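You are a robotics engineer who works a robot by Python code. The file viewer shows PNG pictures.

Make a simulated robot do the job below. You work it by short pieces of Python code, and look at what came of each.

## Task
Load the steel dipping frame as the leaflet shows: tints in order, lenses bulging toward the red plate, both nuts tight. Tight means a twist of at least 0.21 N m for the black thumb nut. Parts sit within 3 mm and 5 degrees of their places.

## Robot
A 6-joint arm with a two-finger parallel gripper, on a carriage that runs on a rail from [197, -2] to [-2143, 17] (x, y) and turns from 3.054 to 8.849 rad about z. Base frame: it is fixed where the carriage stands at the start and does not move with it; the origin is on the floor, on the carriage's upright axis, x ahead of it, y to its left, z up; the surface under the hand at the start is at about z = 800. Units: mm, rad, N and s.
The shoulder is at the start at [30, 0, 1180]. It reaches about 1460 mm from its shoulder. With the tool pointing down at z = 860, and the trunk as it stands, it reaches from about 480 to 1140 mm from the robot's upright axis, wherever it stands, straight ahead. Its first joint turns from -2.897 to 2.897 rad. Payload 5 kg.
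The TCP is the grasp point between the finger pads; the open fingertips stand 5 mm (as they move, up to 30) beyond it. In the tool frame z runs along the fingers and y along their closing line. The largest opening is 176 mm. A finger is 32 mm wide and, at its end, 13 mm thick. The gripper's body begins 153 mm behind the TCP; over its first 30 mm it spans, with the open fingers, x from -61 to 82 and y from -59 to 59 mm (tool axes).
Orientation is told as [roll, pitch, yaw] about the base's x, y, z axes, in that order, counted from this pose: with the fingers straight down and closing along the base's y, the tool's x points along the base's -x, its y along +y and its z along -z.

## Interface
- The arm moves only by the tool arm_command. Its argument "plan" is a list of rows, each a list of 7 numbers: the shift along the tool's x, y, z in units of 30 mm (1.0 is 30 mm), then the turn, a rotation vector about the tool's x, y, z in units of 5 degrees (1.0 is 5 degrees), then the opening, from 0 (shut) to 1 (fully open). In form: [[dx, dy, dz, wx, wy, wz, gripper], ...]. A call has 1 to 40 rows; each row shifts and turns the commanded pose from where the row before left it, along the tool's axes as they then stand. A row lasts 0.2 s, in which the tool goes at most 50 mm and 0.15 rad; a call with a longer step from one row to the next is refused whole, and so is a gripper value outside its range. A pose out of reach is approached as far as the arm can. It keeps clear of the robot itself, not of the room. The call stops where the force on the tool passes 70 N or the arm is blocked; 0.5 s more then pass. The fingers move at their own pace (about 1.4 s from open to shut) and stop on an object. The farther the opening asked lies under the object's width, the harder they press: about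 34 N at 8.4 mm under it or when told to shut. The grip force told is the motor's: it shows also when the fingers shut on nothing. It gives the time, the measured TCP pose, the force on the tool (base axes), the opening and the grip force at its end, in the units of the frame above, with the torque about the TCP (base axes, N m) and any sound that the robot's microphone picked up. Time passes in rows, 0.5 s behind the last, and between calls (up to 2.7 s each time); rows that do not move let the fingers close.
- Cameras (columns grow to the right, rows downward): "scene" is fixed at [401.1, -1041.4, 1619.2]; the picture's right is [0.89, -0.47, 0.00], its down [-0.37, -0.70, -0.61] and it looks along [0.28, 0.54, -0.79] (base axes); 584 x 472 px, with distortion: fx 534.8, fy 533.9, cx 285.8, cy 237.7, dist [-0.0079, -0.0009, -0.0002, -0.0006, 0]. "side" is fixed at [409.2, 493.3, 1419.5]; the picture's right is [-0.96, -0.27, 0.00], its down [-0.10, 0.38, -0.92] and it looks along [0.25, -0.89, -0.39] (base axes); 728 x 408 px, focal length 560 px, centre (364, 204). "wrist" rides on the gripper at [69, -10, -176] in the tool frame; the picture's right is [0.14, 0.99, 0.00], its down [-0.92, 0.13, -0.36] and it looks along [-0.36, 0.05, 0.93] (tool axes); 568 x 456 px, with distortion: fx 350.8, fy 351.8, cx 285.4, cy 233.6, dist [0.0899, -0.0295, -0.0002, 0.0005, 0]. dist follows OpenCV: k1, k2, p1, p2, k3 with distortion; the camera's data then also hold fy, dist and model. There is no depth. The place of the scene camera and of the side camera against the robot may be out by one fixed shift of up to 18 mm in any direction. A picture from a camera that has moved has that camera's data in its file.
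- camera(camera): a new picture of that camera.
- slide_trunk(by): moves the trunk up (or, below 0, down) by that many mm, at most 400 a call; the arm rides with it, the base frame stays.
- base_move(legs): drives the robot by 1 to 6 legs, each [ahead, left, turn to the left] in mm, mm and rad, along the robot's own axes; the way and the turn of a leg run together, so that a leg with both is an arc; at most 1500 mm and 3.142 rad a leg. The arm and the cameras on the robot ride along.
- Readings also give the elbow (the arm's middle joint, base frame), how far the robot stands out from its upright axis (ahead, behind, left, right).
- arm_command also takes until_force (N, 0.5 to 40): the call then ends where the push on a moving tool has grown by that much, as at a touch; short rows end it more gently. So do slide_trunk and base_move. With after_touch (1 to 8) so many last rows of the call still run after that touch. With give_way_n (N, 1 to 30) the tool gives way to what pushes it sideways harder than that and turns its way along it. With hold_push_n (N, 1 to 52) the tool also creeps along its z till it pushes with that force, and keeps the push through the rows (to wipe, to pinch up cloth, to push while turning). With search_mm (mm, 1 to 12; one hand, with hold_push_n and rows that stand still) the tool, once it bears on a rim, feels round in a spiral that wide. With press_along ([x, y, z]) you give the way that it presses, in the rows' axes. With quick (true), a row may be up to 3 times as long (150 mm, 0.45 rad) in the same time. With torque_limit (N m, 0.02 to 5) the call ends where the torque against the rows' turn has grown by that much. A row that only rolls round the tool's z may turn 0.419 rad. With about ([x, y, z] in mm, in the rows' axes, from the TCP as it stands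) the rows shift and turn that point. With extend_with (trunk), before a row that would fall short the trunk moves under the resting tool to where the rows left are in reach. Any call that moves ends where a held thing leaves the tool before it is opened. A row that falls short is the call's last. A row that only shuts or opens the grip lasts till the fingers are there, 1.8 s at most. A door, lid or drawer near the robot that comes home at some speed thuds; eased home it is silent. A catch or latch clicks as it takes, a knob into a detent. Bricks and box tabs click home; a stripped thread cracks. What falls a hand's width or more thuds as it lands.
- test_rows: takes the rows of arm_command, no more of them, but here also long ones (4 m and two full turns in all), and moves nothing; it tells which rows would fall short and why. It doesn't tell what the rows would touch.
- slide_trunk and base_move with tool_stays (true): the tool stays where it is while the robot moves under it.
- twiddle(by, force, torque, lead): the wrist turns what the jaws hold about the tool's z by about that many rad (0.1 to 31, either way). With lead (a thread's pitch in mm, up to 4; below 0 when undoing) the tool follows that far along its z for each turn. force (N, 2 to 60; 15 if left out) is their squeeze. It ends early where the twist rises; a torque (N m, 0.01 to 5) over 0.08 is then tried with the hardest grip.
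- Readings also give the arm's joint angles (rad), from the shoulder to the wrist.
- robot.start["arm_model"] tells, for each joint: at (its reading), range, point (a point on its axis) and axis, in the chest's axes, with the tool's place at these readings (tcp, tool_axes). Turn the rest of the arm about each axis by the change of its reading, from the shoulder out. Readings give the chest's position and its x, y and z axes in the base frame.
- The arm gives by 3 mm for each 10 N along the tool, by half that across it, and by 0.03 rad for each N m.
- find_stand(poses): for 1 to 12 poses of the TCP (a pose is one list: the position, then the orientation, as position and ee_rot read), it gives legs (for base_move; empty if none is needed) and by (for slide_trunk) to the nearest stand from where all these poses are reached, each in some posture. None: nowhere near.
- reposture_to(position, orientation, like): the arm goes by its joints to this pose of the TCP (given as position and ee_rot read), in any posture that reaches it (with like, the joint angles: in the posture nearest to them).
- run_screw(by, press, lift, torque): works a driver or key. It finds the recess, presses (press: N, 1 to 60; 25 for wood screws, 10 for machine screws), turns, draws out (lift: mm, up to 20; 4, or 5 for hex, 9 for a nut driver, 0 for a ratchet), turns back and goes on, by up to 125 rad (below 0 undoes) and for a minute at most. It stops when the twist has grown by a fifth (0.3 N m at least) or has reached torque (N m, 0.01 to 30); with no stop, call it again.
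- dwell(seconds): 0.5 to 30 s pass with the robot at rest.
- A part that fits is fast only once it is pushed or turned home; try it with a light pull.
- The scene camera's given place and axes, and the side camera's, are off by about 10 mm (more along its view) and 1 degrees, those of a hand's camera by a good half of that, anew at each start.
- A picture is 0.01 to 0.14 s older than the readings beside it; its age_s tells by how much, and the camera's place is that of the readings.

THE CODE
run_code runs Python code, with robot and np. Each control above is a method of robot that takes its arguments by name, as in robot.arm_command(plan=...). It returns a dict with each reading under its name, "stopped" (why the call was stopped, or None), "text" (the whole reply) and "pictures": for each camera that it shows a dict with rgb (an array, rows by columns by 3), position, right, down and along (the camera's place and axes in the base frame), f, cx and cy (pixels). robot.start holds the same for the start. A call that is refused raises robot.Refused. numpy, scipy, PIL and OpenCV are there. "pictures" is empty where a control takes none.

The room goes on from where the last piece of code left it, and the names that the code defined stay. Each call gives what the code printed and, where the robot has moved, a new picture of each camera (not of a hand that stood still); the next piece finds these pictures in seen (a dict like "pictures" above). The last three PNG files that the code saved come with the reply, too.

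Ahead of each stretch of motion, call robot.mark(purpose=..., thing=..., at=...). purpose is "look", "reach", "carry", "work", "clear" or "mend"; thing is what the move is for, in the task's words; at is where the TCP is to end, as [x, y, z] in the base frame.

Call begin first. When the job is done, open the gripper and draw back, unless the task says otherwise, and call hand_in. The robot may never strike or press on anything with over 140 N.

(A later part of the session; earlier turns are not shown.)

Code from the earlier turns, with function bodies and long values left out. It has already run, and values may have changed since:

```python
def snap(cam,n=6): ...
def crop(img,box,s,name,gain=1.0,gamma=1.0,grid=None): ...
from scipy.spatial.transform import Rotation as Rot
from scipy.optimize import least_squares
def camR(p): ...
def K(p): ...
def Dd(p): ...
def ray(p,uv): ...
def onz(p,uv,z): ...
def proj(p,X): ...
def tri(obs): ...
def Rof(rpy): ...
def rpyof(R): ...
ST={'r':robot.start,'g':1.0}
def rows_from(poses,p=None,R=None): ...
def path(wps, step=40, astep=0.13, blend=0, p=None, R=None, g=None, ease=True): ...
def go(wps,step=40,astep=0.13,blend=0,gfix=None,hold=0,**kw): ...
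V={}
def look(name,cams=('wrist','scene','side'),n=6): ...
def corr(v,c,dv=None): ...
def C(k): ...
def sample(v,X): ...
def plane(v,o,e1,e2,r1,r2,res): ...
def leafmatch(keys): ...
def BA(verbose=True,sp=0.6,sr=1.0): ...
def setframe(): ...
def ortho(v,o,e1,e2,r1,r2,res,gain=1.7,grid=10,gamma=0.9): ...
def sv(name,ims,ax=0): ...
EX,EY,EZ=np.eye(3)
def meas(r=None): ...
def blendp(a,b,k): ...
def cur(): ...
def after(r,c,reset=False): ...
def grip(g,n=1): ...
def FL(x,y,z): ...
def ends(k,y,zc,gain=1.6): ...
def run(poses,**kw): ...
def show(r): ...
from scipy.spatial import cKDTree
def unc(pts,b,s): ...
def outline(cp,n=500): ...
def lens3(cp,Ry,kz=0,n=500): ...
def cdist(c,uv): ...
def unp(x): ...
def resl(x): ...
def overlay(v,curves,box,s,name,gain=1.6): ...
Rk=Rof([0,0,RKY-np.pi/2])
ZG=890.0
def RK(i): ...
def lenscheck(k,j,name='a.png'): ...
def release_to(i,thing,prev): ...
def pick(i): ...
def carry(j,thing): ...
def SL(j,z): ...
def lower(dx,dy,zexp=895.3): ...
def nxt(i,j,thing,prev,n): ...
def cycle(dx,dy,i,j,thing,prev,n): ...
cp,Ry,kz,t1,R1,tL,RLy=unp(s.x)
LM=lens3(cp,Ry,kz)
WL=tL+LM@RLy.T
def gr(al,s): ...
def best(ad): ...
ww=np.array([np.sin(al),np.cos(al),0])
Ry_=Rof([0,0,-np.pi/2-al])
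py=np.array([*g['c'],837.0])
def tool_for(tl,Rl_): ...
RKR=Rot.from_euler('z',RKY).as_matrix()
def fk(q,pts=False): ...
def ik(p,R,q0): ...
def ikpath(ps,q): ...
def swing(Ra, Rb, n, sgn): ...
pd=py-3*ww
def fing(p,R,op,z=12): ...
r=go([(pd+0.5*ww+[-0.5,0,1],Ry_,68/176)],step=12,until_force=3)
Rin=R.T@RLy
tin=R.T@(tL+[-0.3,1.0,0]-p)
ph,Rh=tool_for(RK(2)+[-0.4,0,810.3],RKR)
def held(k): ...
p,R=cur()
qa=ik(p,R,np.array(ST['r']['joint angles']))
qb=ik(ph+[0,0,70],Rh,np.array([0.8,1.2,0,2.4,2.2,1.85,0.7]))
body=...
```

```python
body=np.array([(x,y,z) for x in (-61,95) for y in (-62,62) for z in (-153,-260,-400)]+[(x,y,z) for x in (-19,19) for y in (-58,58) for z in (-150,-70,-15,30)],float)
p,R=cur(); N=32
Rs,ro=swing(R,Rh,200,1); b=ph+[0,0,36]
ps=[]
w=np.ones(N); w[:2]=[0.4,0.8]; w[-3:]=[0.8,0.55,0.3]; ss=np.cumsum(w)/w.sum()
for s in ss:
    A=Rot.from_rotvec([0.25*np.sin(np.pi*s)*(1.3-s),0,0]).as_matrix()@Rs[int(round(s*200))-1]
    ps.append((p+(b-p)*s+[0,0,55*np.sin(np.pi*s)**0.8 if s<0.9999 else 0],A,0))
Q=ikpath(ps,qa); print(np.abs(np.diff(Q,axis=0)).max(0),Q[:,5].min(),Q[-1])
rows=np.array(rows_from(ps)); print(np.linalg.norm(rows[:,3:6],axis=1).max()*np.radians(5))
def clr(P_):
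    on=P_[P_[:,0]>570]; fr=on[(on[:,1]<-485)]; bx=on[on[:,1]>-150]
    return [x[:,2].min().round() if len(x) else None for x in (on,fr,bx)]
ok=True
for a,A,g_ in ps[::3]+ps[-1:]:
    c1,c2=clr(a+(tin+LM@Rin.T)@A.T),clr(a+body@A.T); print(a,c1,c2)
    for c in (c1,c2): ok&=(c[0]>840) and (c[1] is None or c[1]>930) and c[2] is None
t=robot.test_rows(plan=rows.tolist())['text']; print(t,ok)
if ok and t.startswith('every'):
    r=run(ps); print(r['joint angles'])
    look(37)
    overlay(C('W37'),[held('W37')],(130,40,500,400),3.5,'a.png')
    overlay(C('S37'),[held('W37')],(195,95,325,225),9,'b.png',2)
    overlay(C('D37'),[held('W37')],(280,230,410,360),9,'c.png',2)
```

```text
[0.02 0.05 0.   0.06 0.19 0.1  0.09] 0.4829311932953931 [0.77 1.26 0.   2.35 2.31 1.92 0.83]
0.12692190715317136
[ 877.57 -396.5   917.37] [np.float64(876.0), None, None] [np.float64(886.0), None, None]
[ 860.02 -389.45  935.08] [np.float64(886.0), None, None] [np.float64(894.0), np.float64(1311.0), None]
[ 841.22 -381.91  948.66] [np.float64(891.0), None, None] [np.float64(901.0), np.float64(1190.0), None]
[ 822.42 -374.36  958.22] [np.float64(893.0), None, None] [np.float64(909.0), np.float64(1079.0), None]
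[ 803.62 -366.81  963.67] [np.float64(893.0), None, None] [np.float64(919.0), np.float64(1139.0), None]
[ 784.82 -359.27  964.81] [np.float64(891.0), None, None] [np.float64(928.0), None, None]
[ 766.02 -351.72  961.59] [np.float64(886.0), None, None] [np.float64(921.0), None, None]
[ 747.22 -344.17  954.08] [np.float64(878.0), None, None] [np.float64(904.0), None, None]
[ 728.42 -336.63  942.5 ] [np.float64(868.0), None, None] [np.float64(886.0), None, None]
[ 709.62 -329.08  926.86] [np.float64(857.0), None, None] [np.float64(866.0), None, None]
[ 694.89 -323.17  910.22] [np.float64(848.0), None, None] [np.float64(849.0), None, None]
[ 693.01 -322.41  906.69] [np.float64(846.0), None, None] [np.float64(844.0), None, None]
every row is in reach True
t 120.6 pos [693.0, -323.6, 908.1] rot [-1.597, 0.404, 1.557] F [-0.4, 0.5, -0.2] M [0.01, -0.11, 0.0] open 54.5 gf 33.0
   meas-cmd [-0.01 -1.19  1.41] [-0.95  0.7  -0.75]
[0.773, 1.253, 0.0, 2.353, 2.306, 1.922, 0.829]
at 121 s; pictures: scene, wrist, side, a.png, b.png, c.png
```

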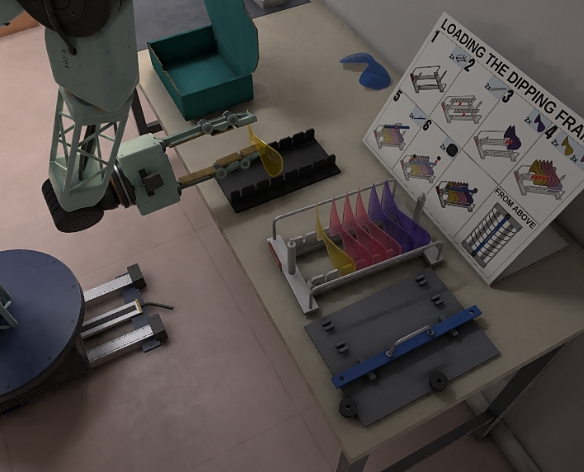

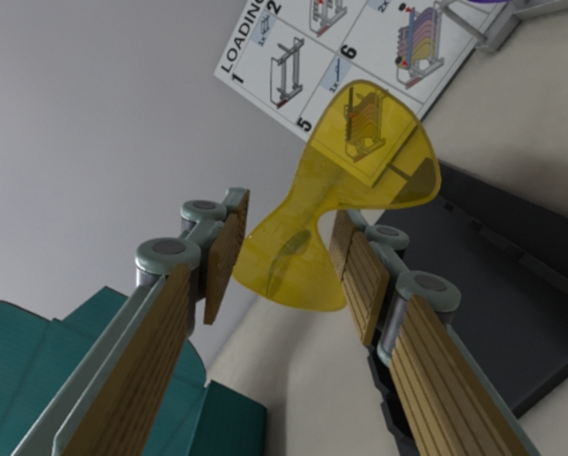

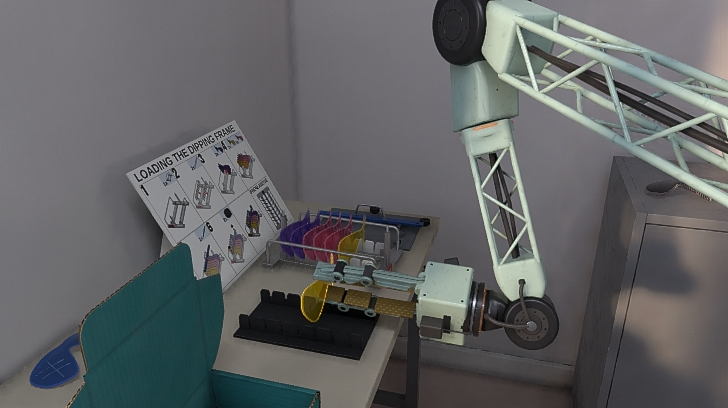

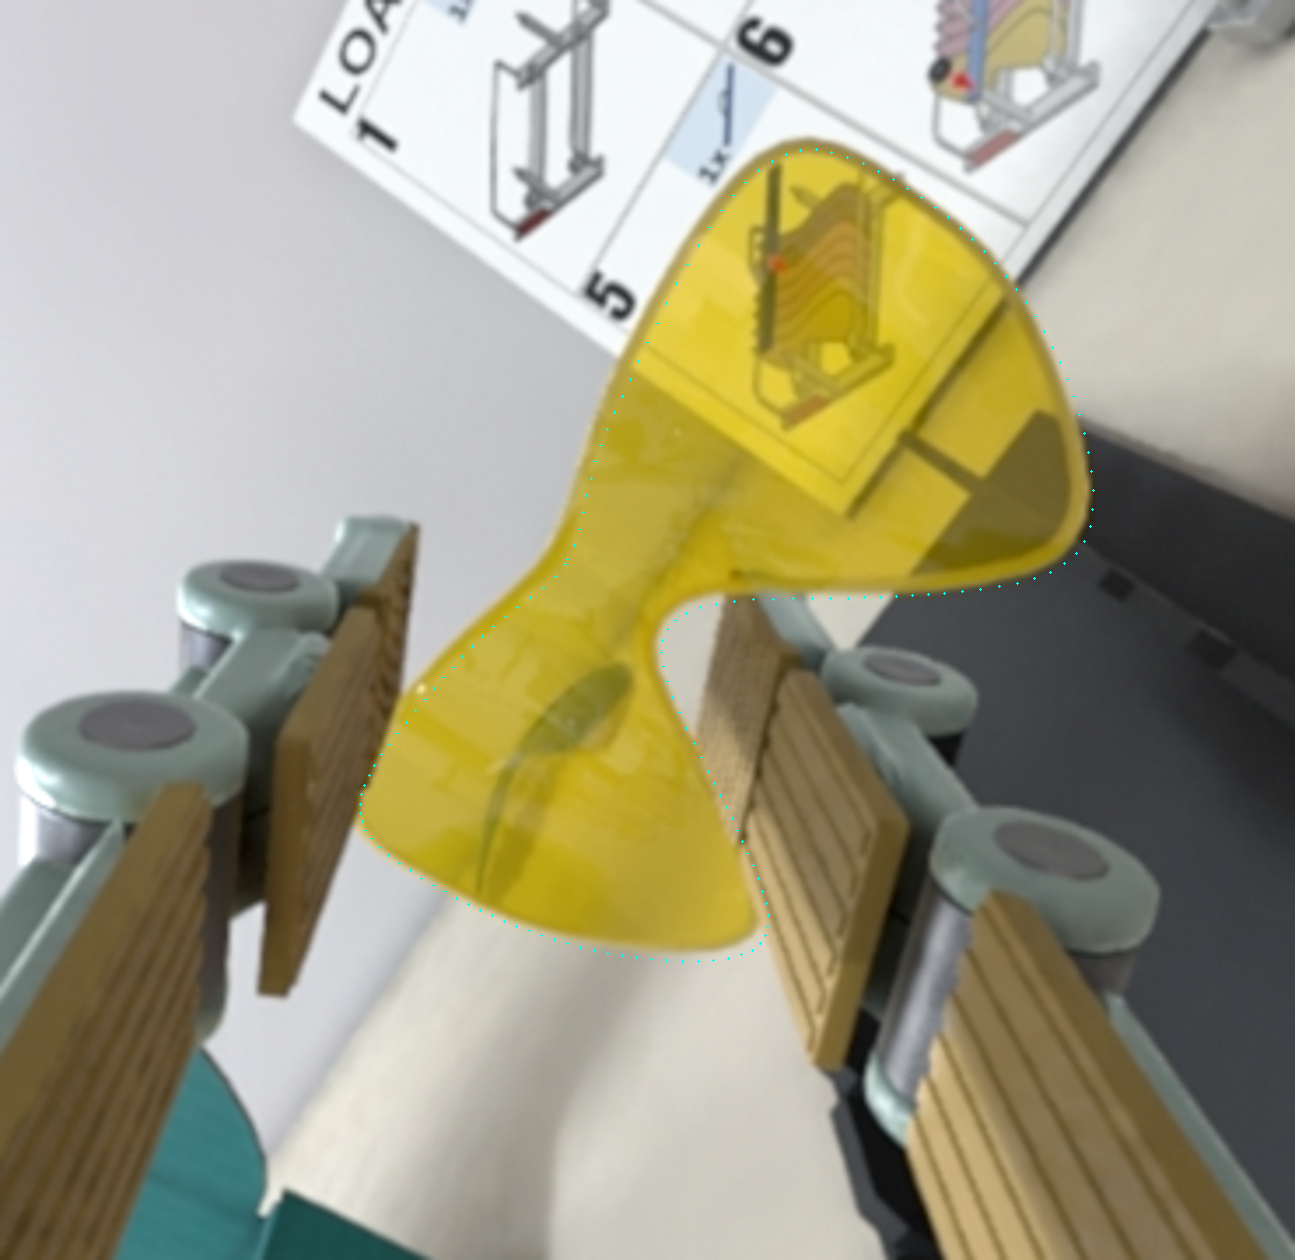

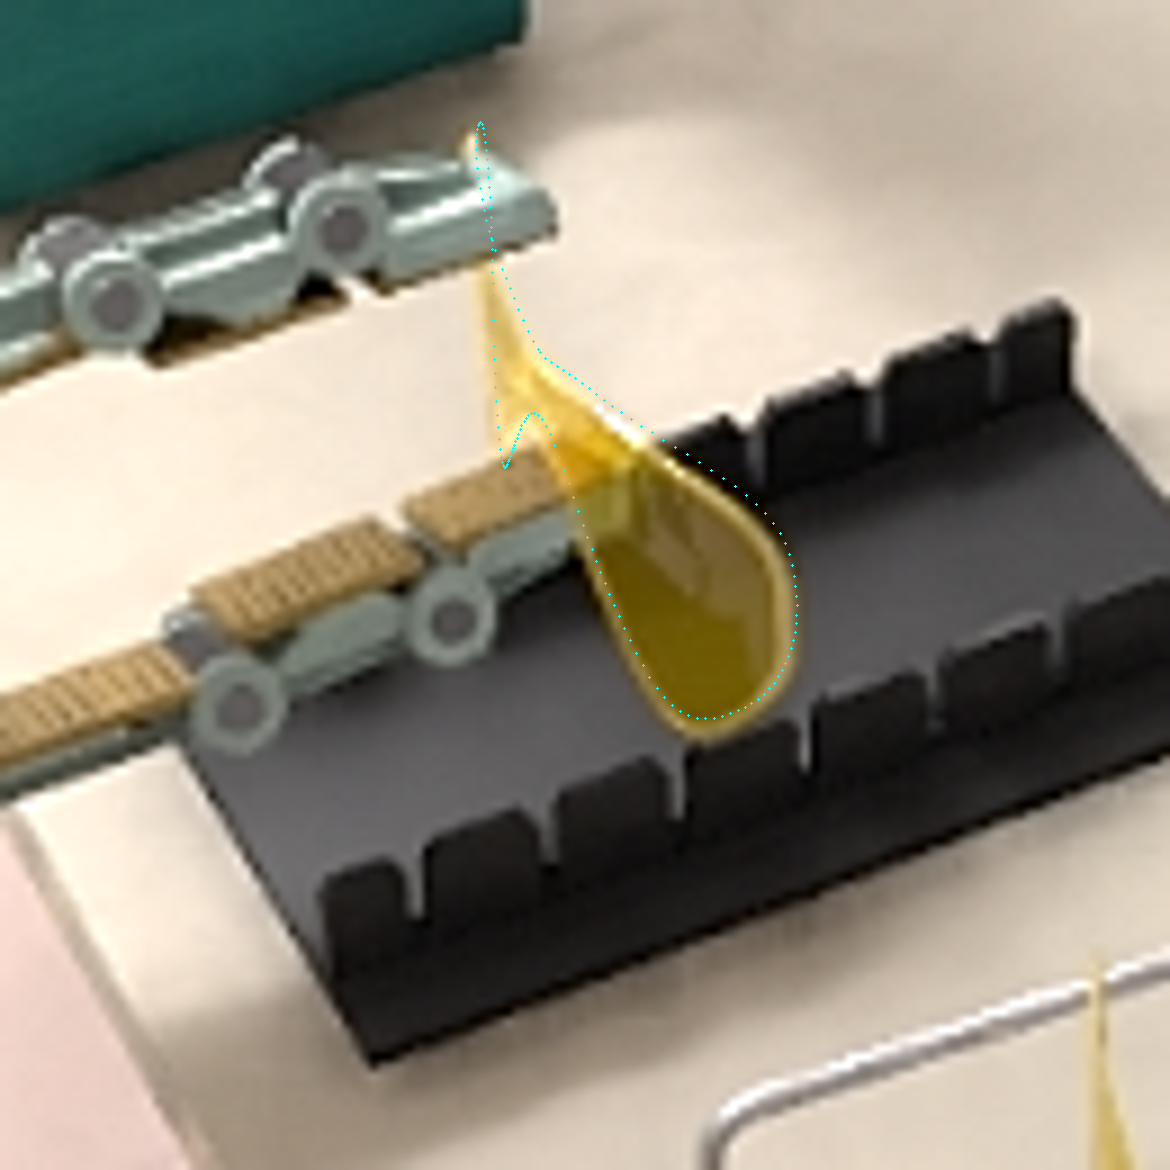

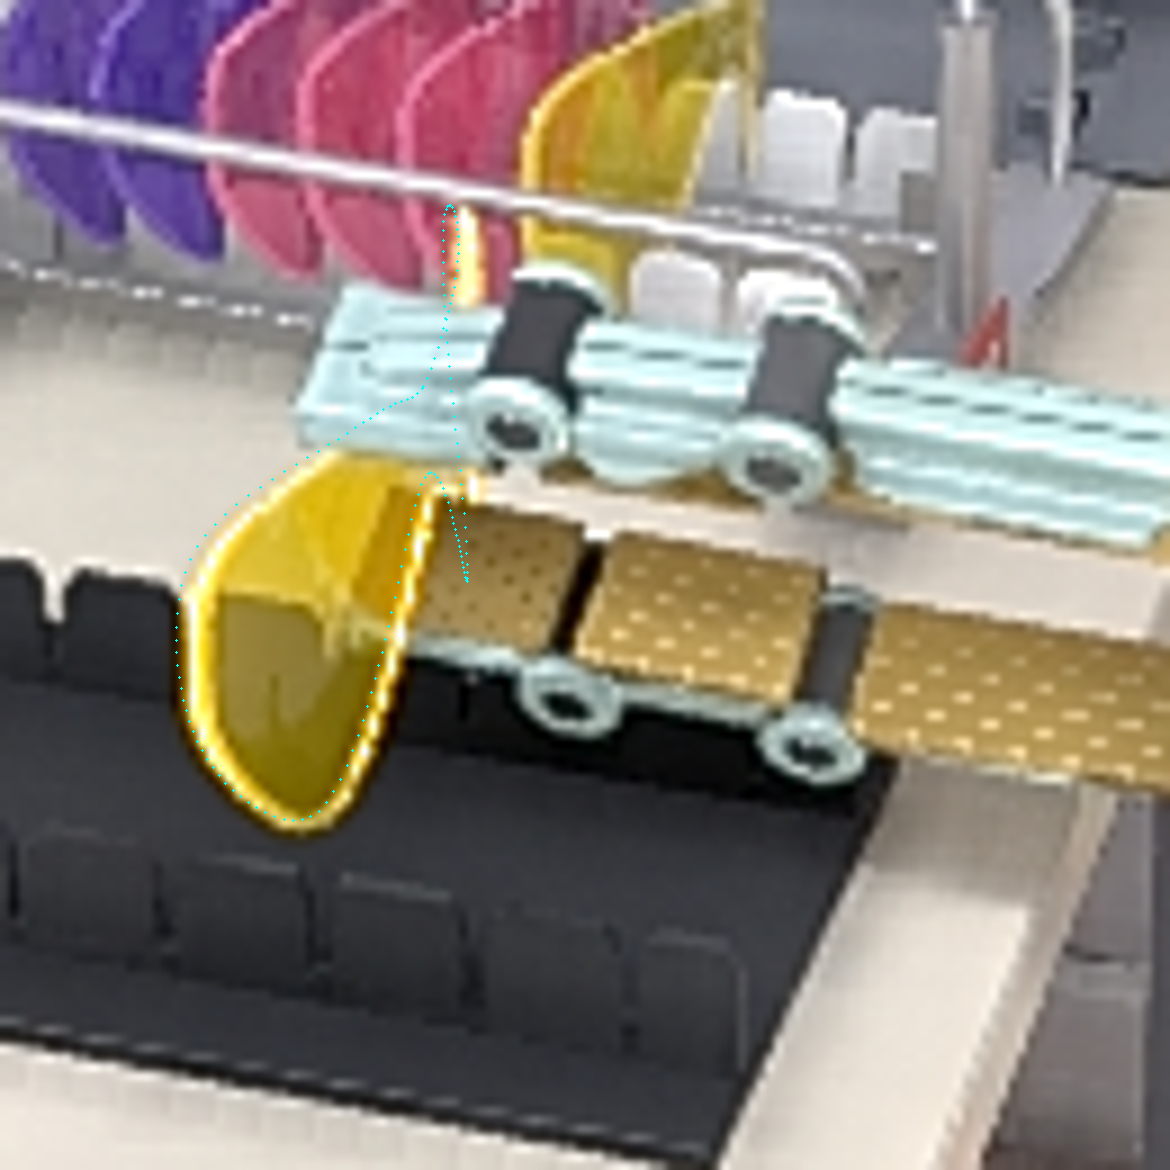

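```python
def fitlens(ob,t0,R0_):
    cv={k:C(k) for k in ob}
    def f(x):
        L=x[:3]+LM@(Rot.from_rotvec(x[3:]/100).as_matrix()@R0_).T
        return np.concatenate([cdist(proj(cv[k],L),ob[k]) for k in ob]+[x[3:]*0.3])
    s=least_squares(f,np.r_[t0,0,0,0],loss='soft_l1',f_scale=0.5)
    print('cost',s.cost,s.x,'sd',0.3*np.sqrt(np.diag(np.linalg.inv(s.jac.T@s.jac))))
    return s.x[:3],Rot.from_rotvec(s.x[3:]/100).as_matrix()@R0_
ob={'S37':unc([(470,137),(530,370),(590,408),(640,440),(700,478),(760,525),(785,575),(792,630),(780,680),(750,720),(710,735),(670,715),(630,655),(595,570),(565,490)],(195,95),9),
'D37':unc([(463,212),(330,462),(270,497),(220,540),(196,595),(198,680),(215,755),(255,803),(300,824),(340,800),(375,730),(400,630),(425,510)],(280,230),9)}
tf,Rf_=fitlens(ob,RK(2)+[-3,0,846],RKR); print('wanted',RK(2)+[-0.4,0,810.3])
```

```text
cost 0.8828628432548173 [ 708.84 -338.27  844.59   -0.22   -1.13    0.44] sd [0.3  0.51 0.27 0.56 0.53 0.33]
wanted [ 710.2  -336.34  810.3 ]
at 121 s; pictures: none, as the robot has not moved
```

```python
p,R=cur(); Rin=R.T@Rf_; tin=R.T@(tf-p)
ph,Rh=tool_for(RK(2)+[-0.4,0,810.3],RKR@Rot.from_rotvec([0,-0.004,0]).as_matrix()); print(ph)
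r=go([(ph+[0,0,28],Rh,0),(ph+[0,0,-3.5],Rh,0)],step=3.5,until_force=3,hold=2)
look(38)
Lr=RK(2)+[-0.4,0,810.3]+LM@RKR.T
overlay(C('W38'),[Lr],(130,40,500,400),3.5,'a.png')
overlay(C('S38'),[Lr],(195,95,325,225),9,'b.png',2)
overlay(C('D38'),[Lr],(280,230,410,360),9,'c.png',2)
```

```text
[ 694.89 -320.67  872.69]
t 123.6 pos [695.1, -320.3, 873.9] rot [-1.588, 0.402, 1.563] F [0.2, 0.1, 0.4] M [-0.02, -0.01, -0.03] open 54.5 gf 32.7
   meas-cmd [0.21 0.37 0.  ] [-0.97  1.59  6.23]
   >> stopped in row 12: the force on the tool changed by as much as was asked; the commanded pose now lies on the row's line, as far along as the tool got
at 124 s; pictures: scene, wrist, side, a.png, b.png, c.png
```

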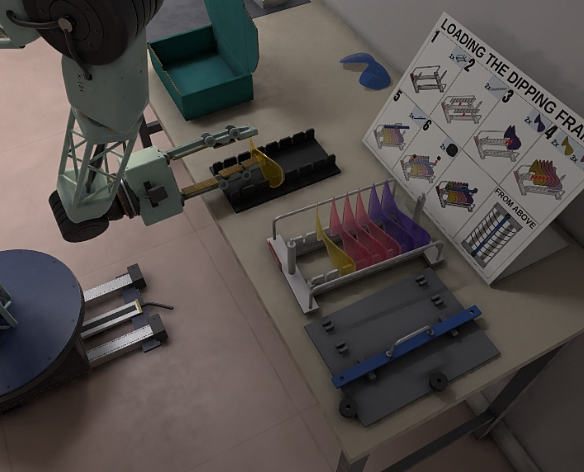

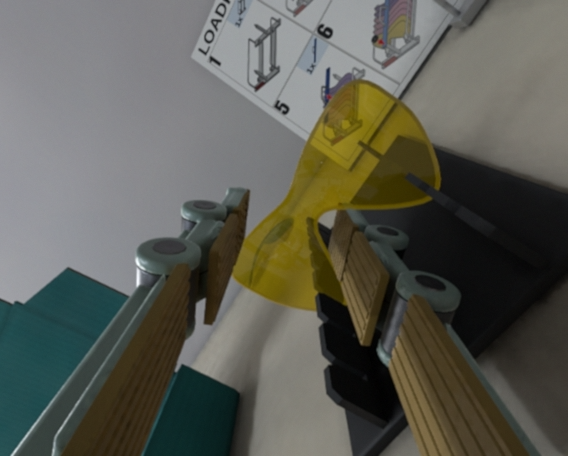

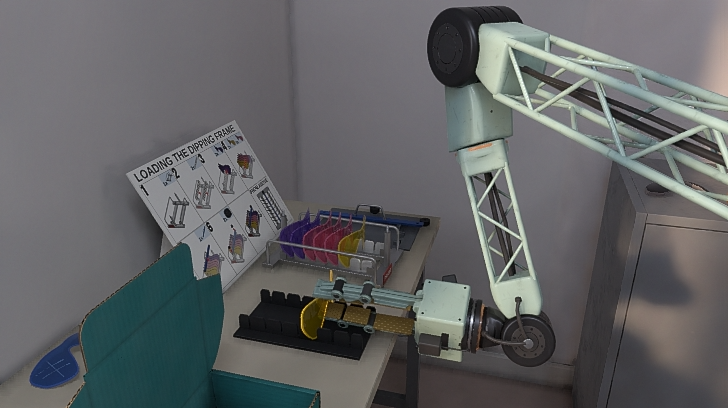

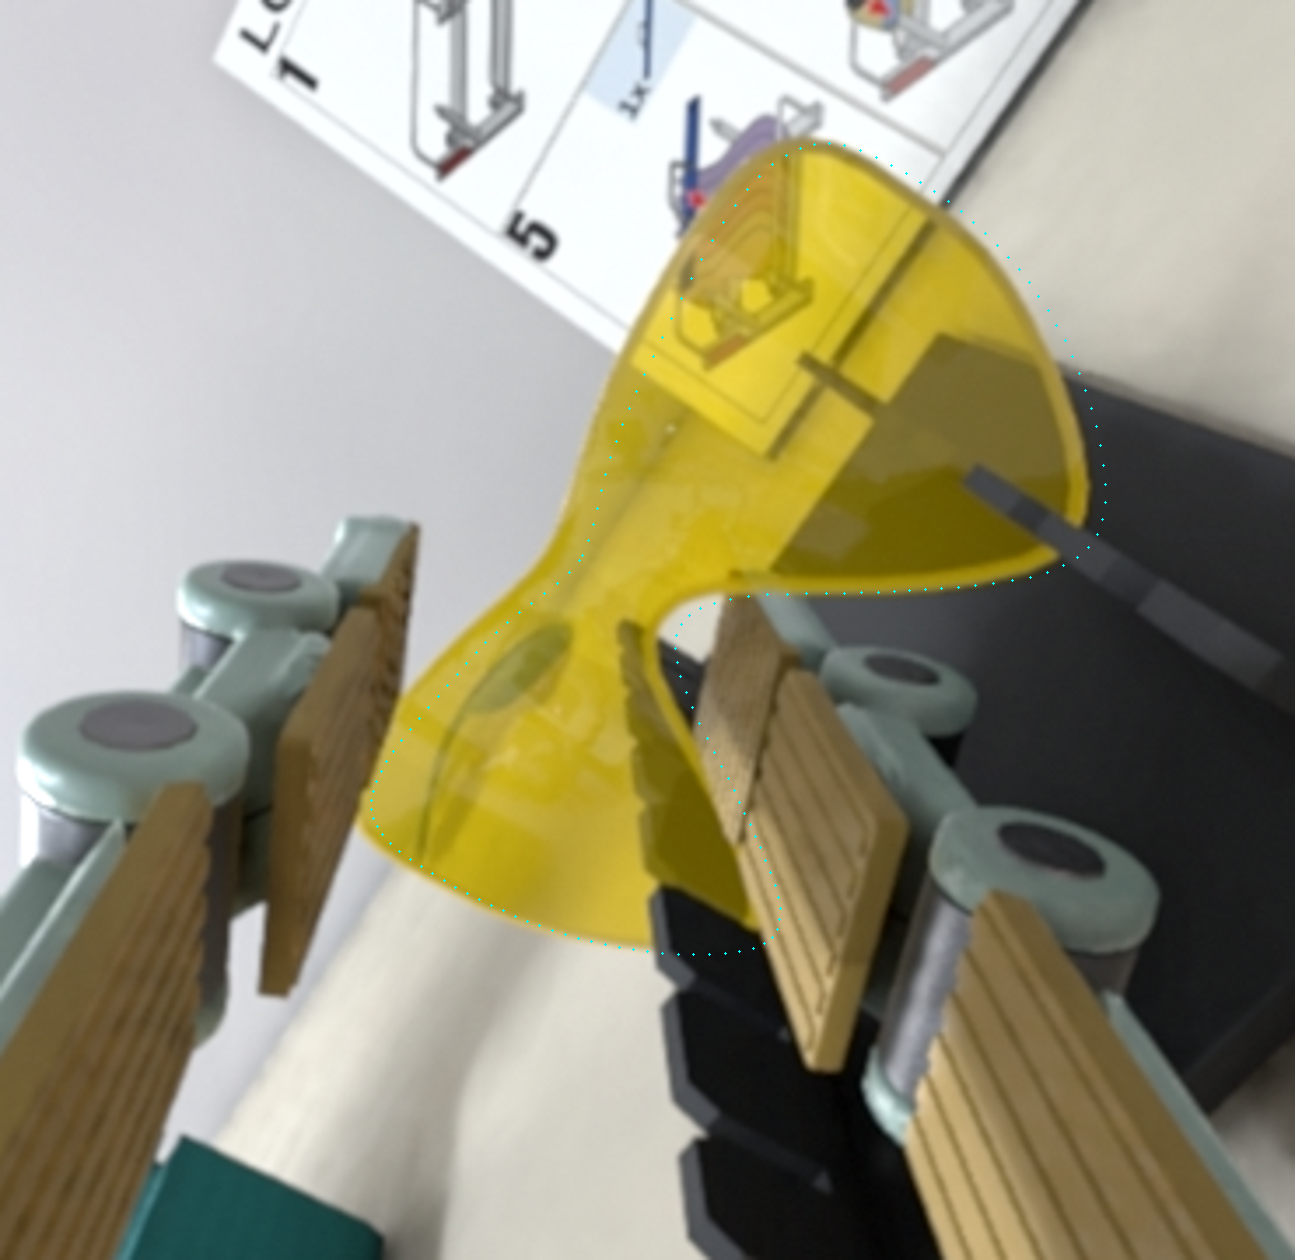

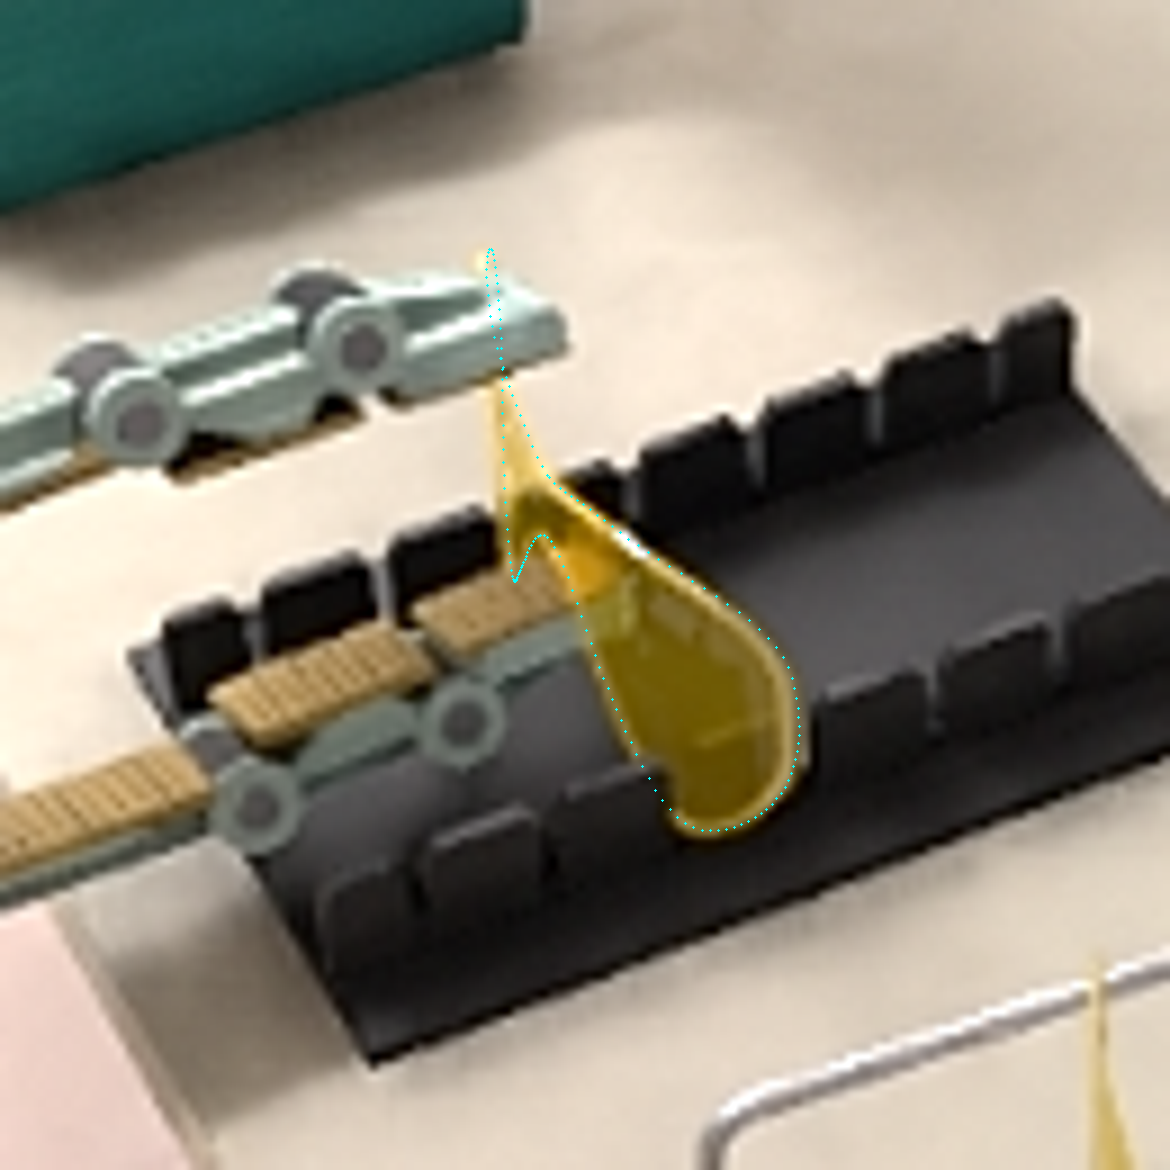

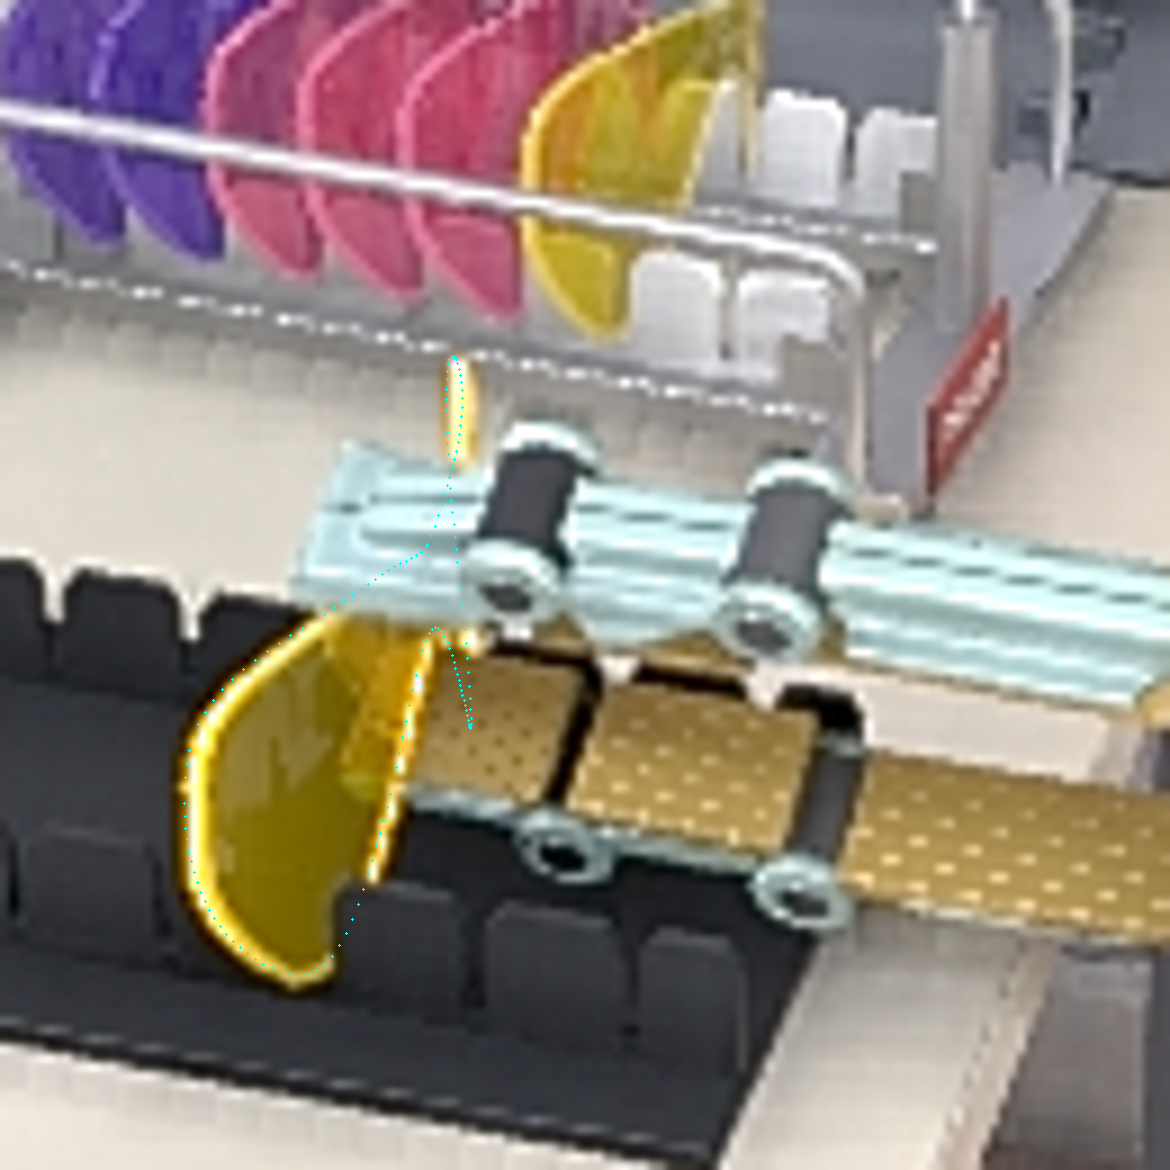

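```python
p,R=cur(); p1=p-1.5*R[:,0]+[0,0,0.3]; p2=p1-26*R[:,2]+[0,0,0.8]
rel=[(p,R,63/176),(p1,R,63/176),(p1,R,63/176),(p1+(p2-p1)*0.4,R,63/176),(p1+(p2-p1)*0.85,R,63/176)]
Rs,ro=swing(R,Rk,200,-1); b=RK(2)+[0,0,920]; N=29
w=np.ones(N); w[:2]=[0.3,0.7]; w[-2:]=[0.7,0.35]; ss=np.cumsum(w)/w.sum(); ps=[]
c1=p2+[-8,0,130]; c2=b+[-8,0,70]
for s in ss:
    A=Rot.from_rotvec([0.25*np.sin(np.pi*s)*(0.3+s),0,0]).as_matrix()@Rs[int(round(s*200))-1]
    ps.append(((1-s)**3*p2+3*s*(1-s)**2*c1+3*s*s*(1-s)*c2+s**3*b,A,(63 if s<0.1 else 15)/176))
Q=ikpath(rel+ps,np.array(ST['r']['joint angles'])); print(np.degrees(ro),np.abs(np.diff(Q,axis=0)).max(0),Q.min(0),Q.max(0))
rows=np.array(rows_from(rel+ps)); mr=np.linalg.norm(rows[:,3:6],axis=1).max()*np.radians(5); print(mr)
tree=cKDTree(Lr); dm=[tree.query(np.concatenate([fing(a,A,g_*176,z) for z in (30,15,0)]))[0].min() for a,A,g_ in ps]; print(np.round(dm))
print([float(clr(a+body@A.T)[0]) for a,A,g_ in ps]); print([clr(a+body@A.T)[1:] for a,A,g_ in ps if clr(a+body@A.T)[1:]!=[None,None]])
t=robot.test_rows(plan=rows.tolist())['text']; print(t)
if t.startswith('every') and min(dm)>7 and mr<0.15:
    robot.mark(purpose='clear',thing='second yellow lens',at=list(p2))
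    r=run(rel)
    if not r['stopped']:
        robot.mark(purpose='reach',thing='second yellow lens',at=list(RK(2)+[0,0,ZG]))
        r=run(ps)
    look(39)
    sv('b.png',[ortho(C('W39'),[0,0,881],EX,EY,(630,850),(-420,-250),1/5,1.5)])
    overlay(C('S39'),[Lr],(195,95,325,225),7,'c.png',2)
```

```text
-157.05904931982352 [0.03 0.06 0.   0.04 0.21 0.11 0.1 ] [0.46 0.64 0.   1.84 0.   0.41 0.26] [0.8  1.32 0.   2.48 2.38 1.95 1.12]
0.13411237418642136
[12. 13. 16. 17. 20. 25. 30. 36. 41. 46. 49. 52. 54. 55. 55. 55. 54. 53. 51. 48. 45. 40. 36. 30. 25. 19. 13.  9.  8.]
[817.0, 827.0, 839.0, 851.0, 862.0, 873.0, 883.0, 892.0, 901.0, 909.0, 916.0, 922.0, 928.0, 932.0, 936.0, 936.0, 933.0, 929.0, 925.0, 921.0, 917.0, 913.0, 909.0, 905.0, 901.0, 898.0, 894.0, 891.0, 890.0]
[]
every row is in reach
t 125.5 pos [672.9, -317.7, 872.6] rot [-1.587, 0.402, 1.561] F [0.0, 0.2, -0.3] M [-0.02, 0.01, -0.02] open 63.1 gf 0.0
   meas-cmd [ 0.08  1.42 -1.31] [-0.96  2.51  3.84]
t 131.7 pos [708.0, -336.7, 919.2] rot [0.006, 0.002, -1.579] F [-0.4, 0.8, 1.1] M [0.0, 0.0, -0.01] open 14.9 gf 0.2
   meas-cmd [-2.6  -0.36 -0.8 ] [ 1.96 -6.01 -1.58]
at 132 s; pictures: scene, wrist, side, b.png, c.png
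```

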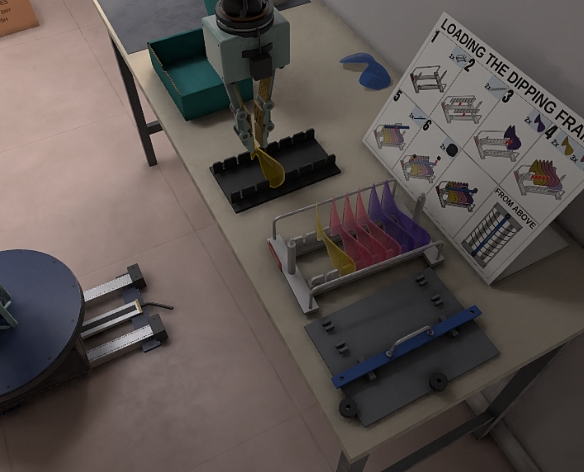

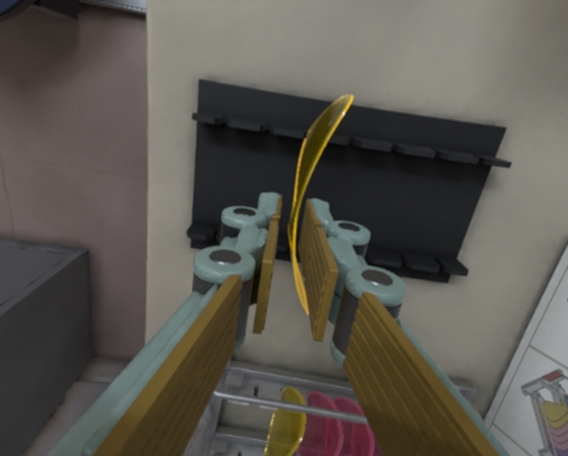

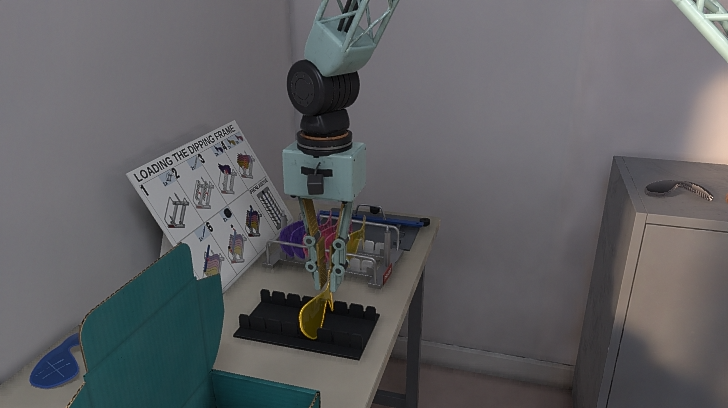

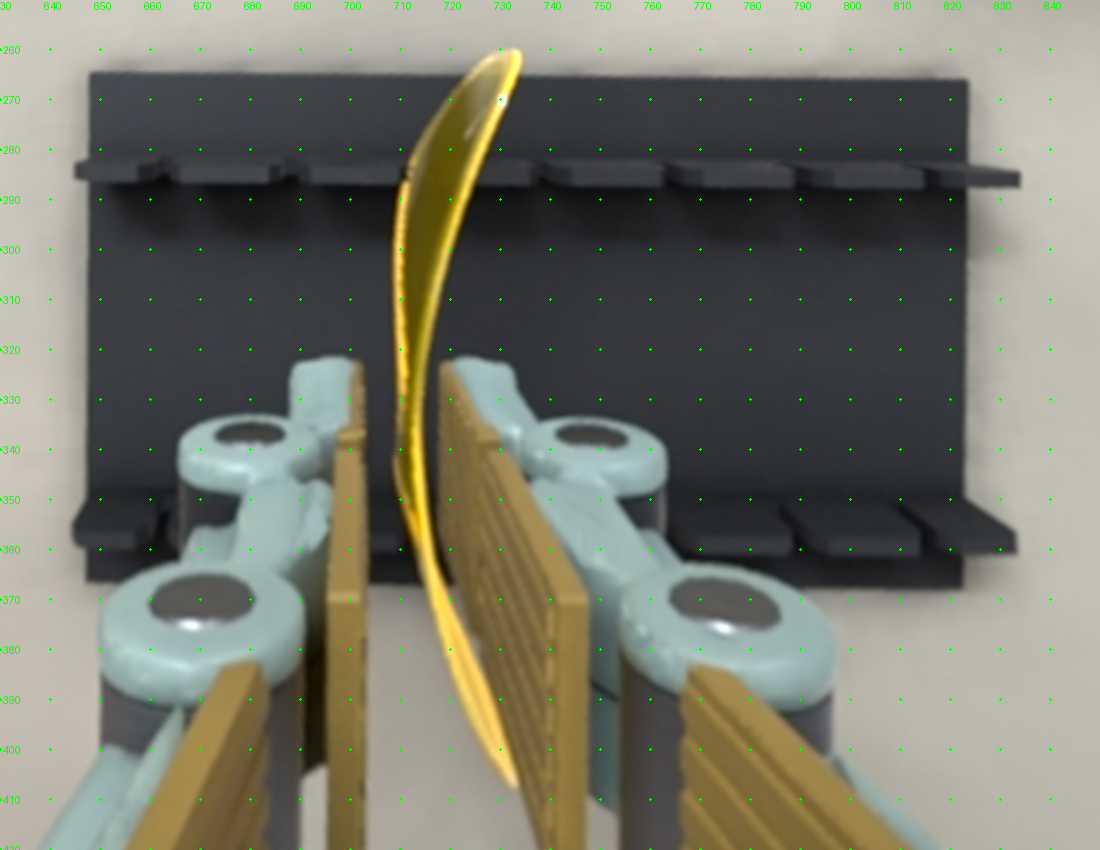

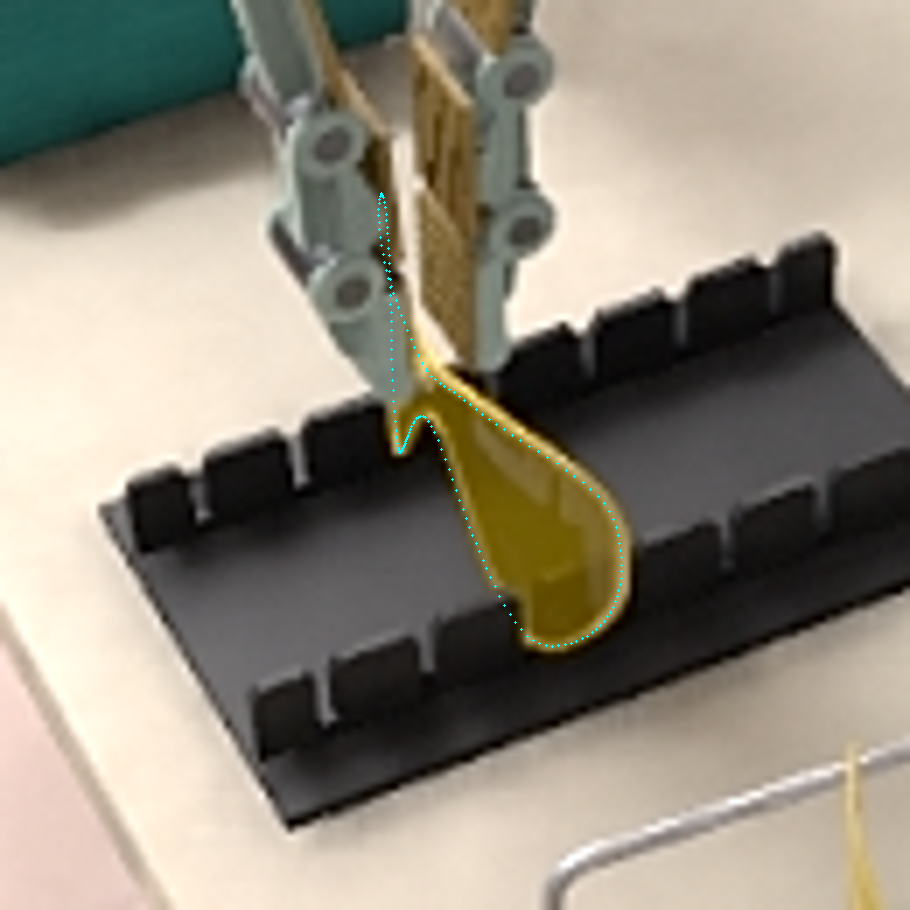

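```python
ZG=892.5
p,R=cur(); ST['cmd']=(p+[-1,0,0],R)
if pick(2):
    ST['zp']=ST['r']['position'][2]
    carry(6,'second yellow lens'); look(40); lenscheck('W40',6)
```

```text
t 133.3 pos [711.2, -336.4, 892.7] rot [0.006, 0.002, -1.581] F [-0.6, 0.6, 0.2] M [-0.01, -0.02, 0.02] open 14.9 gf 0.1
   meas-cmd [ 0.6  -0.06  0.2 ] [ 1.95 -6.02 -3.58]
t 133.8 pos [710.9, -336.4, 892.6] rot [0.006, 0.002, -1.579] F [-0.8, 0.1, -0.3] M [0.02, 0.0, 0.02] open 3.3 gf 28.2
   meas-cmd [ 0.21 -0.05  0.07] [ 1.68 -5.16 -1.07]
   >> mean force: [-0.42, 0.09, -0.22]
t 137.2 pos [695.9, -588.1, 925.6] rot [0.0, -0.005, -1.644] F [0.8, -0.1, -0.9] M [0.05, 0.04, 0.03] open 3.3 gf 28.5
   meas-cmd [ 0.33 -1.34 -0.4 ] [-4.99  0.38  5.94]
tcp local [-88.15  -0.45 925.96]
at 137 s; pictures: scene, wrist, side, a.png
```

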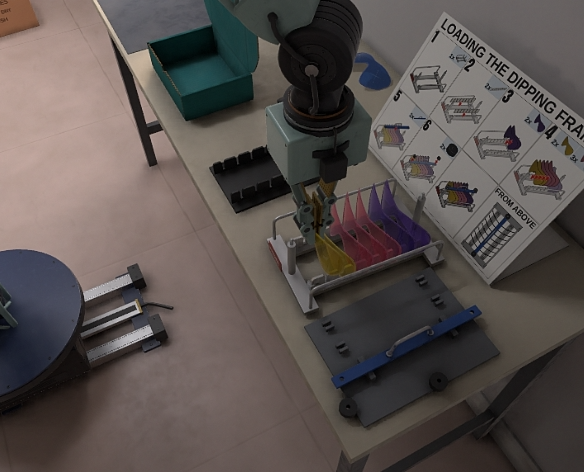

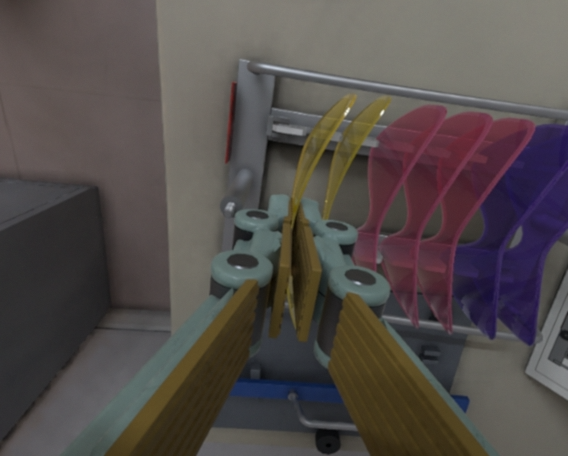

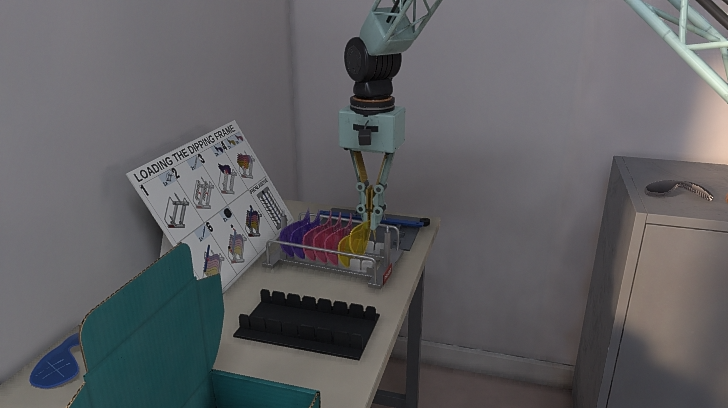

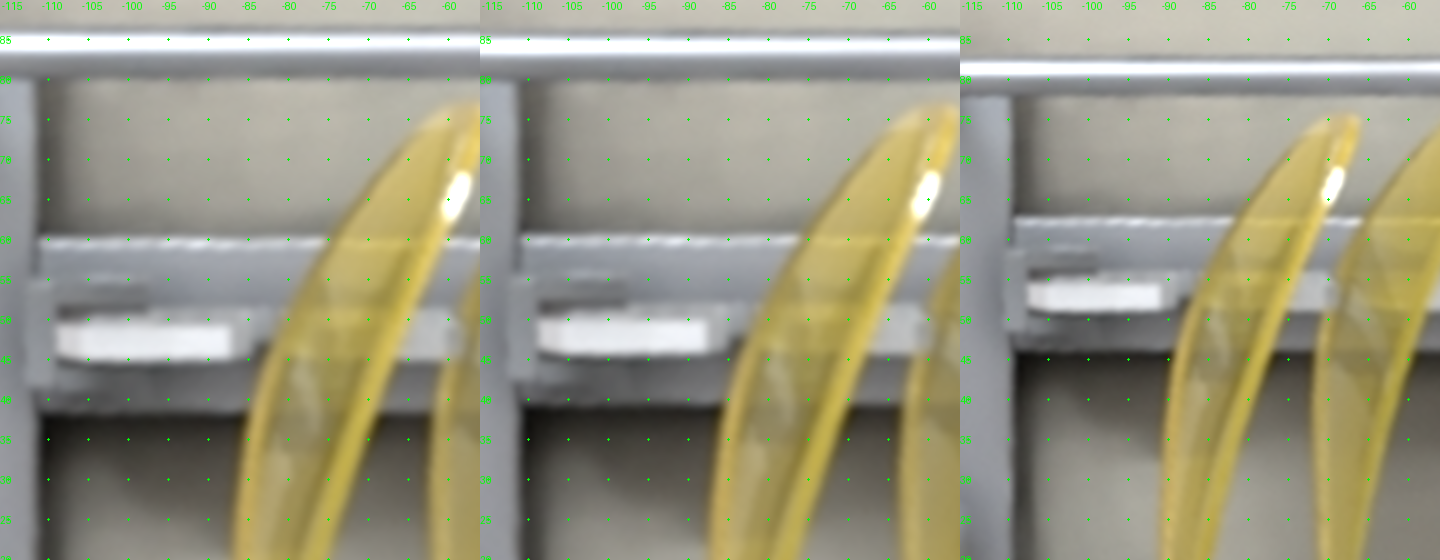

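```python
print(lower(-0.2,0.9,ST['zp']+5.5))
look(41)
sv('a.png',[ortho(C(k),[0,0,821.2],EX,EY,(605,905),(-825,-780),1/5,2.2) for k in ('S0','W2','W11','W12','W17','W20')])
sv('b.png',[ortho(C(k),[0,-801.5,0],EX,EZ,(605,905),(795,870),1/5,2.2) for k in ('D33','W26','W29','S0')])
sv('c.png',[np.hstack([ortho(C(k),[0,0,819],EX,EY,(x-25,x+25),(y-25,y+25),1/6,3.5,grid=5) for k in ('S0','W17','W20','W23','W10')]) for x,y in ((618,-842),(761,-872))])
```

```text
t 139.6 pos [696.6, -585.6, 898.4] rot [-0.002, -0.004, -1.644] F [-0.7, -0.8, 0.7] M [0.06, 0.03, 0.01] open 3.3 gf 28.6
   meas-cmd [1.12 0.4  0.  ] [-3.28  2.26  5.27]
   >> stopped in row 9: the force on the tool changed by as much as was asked; the commanded pose now lies on the row's line, as far along as the tool got
True
at 140 s; pictures: scene, wrist, side, a.png, b.png, c.png
```

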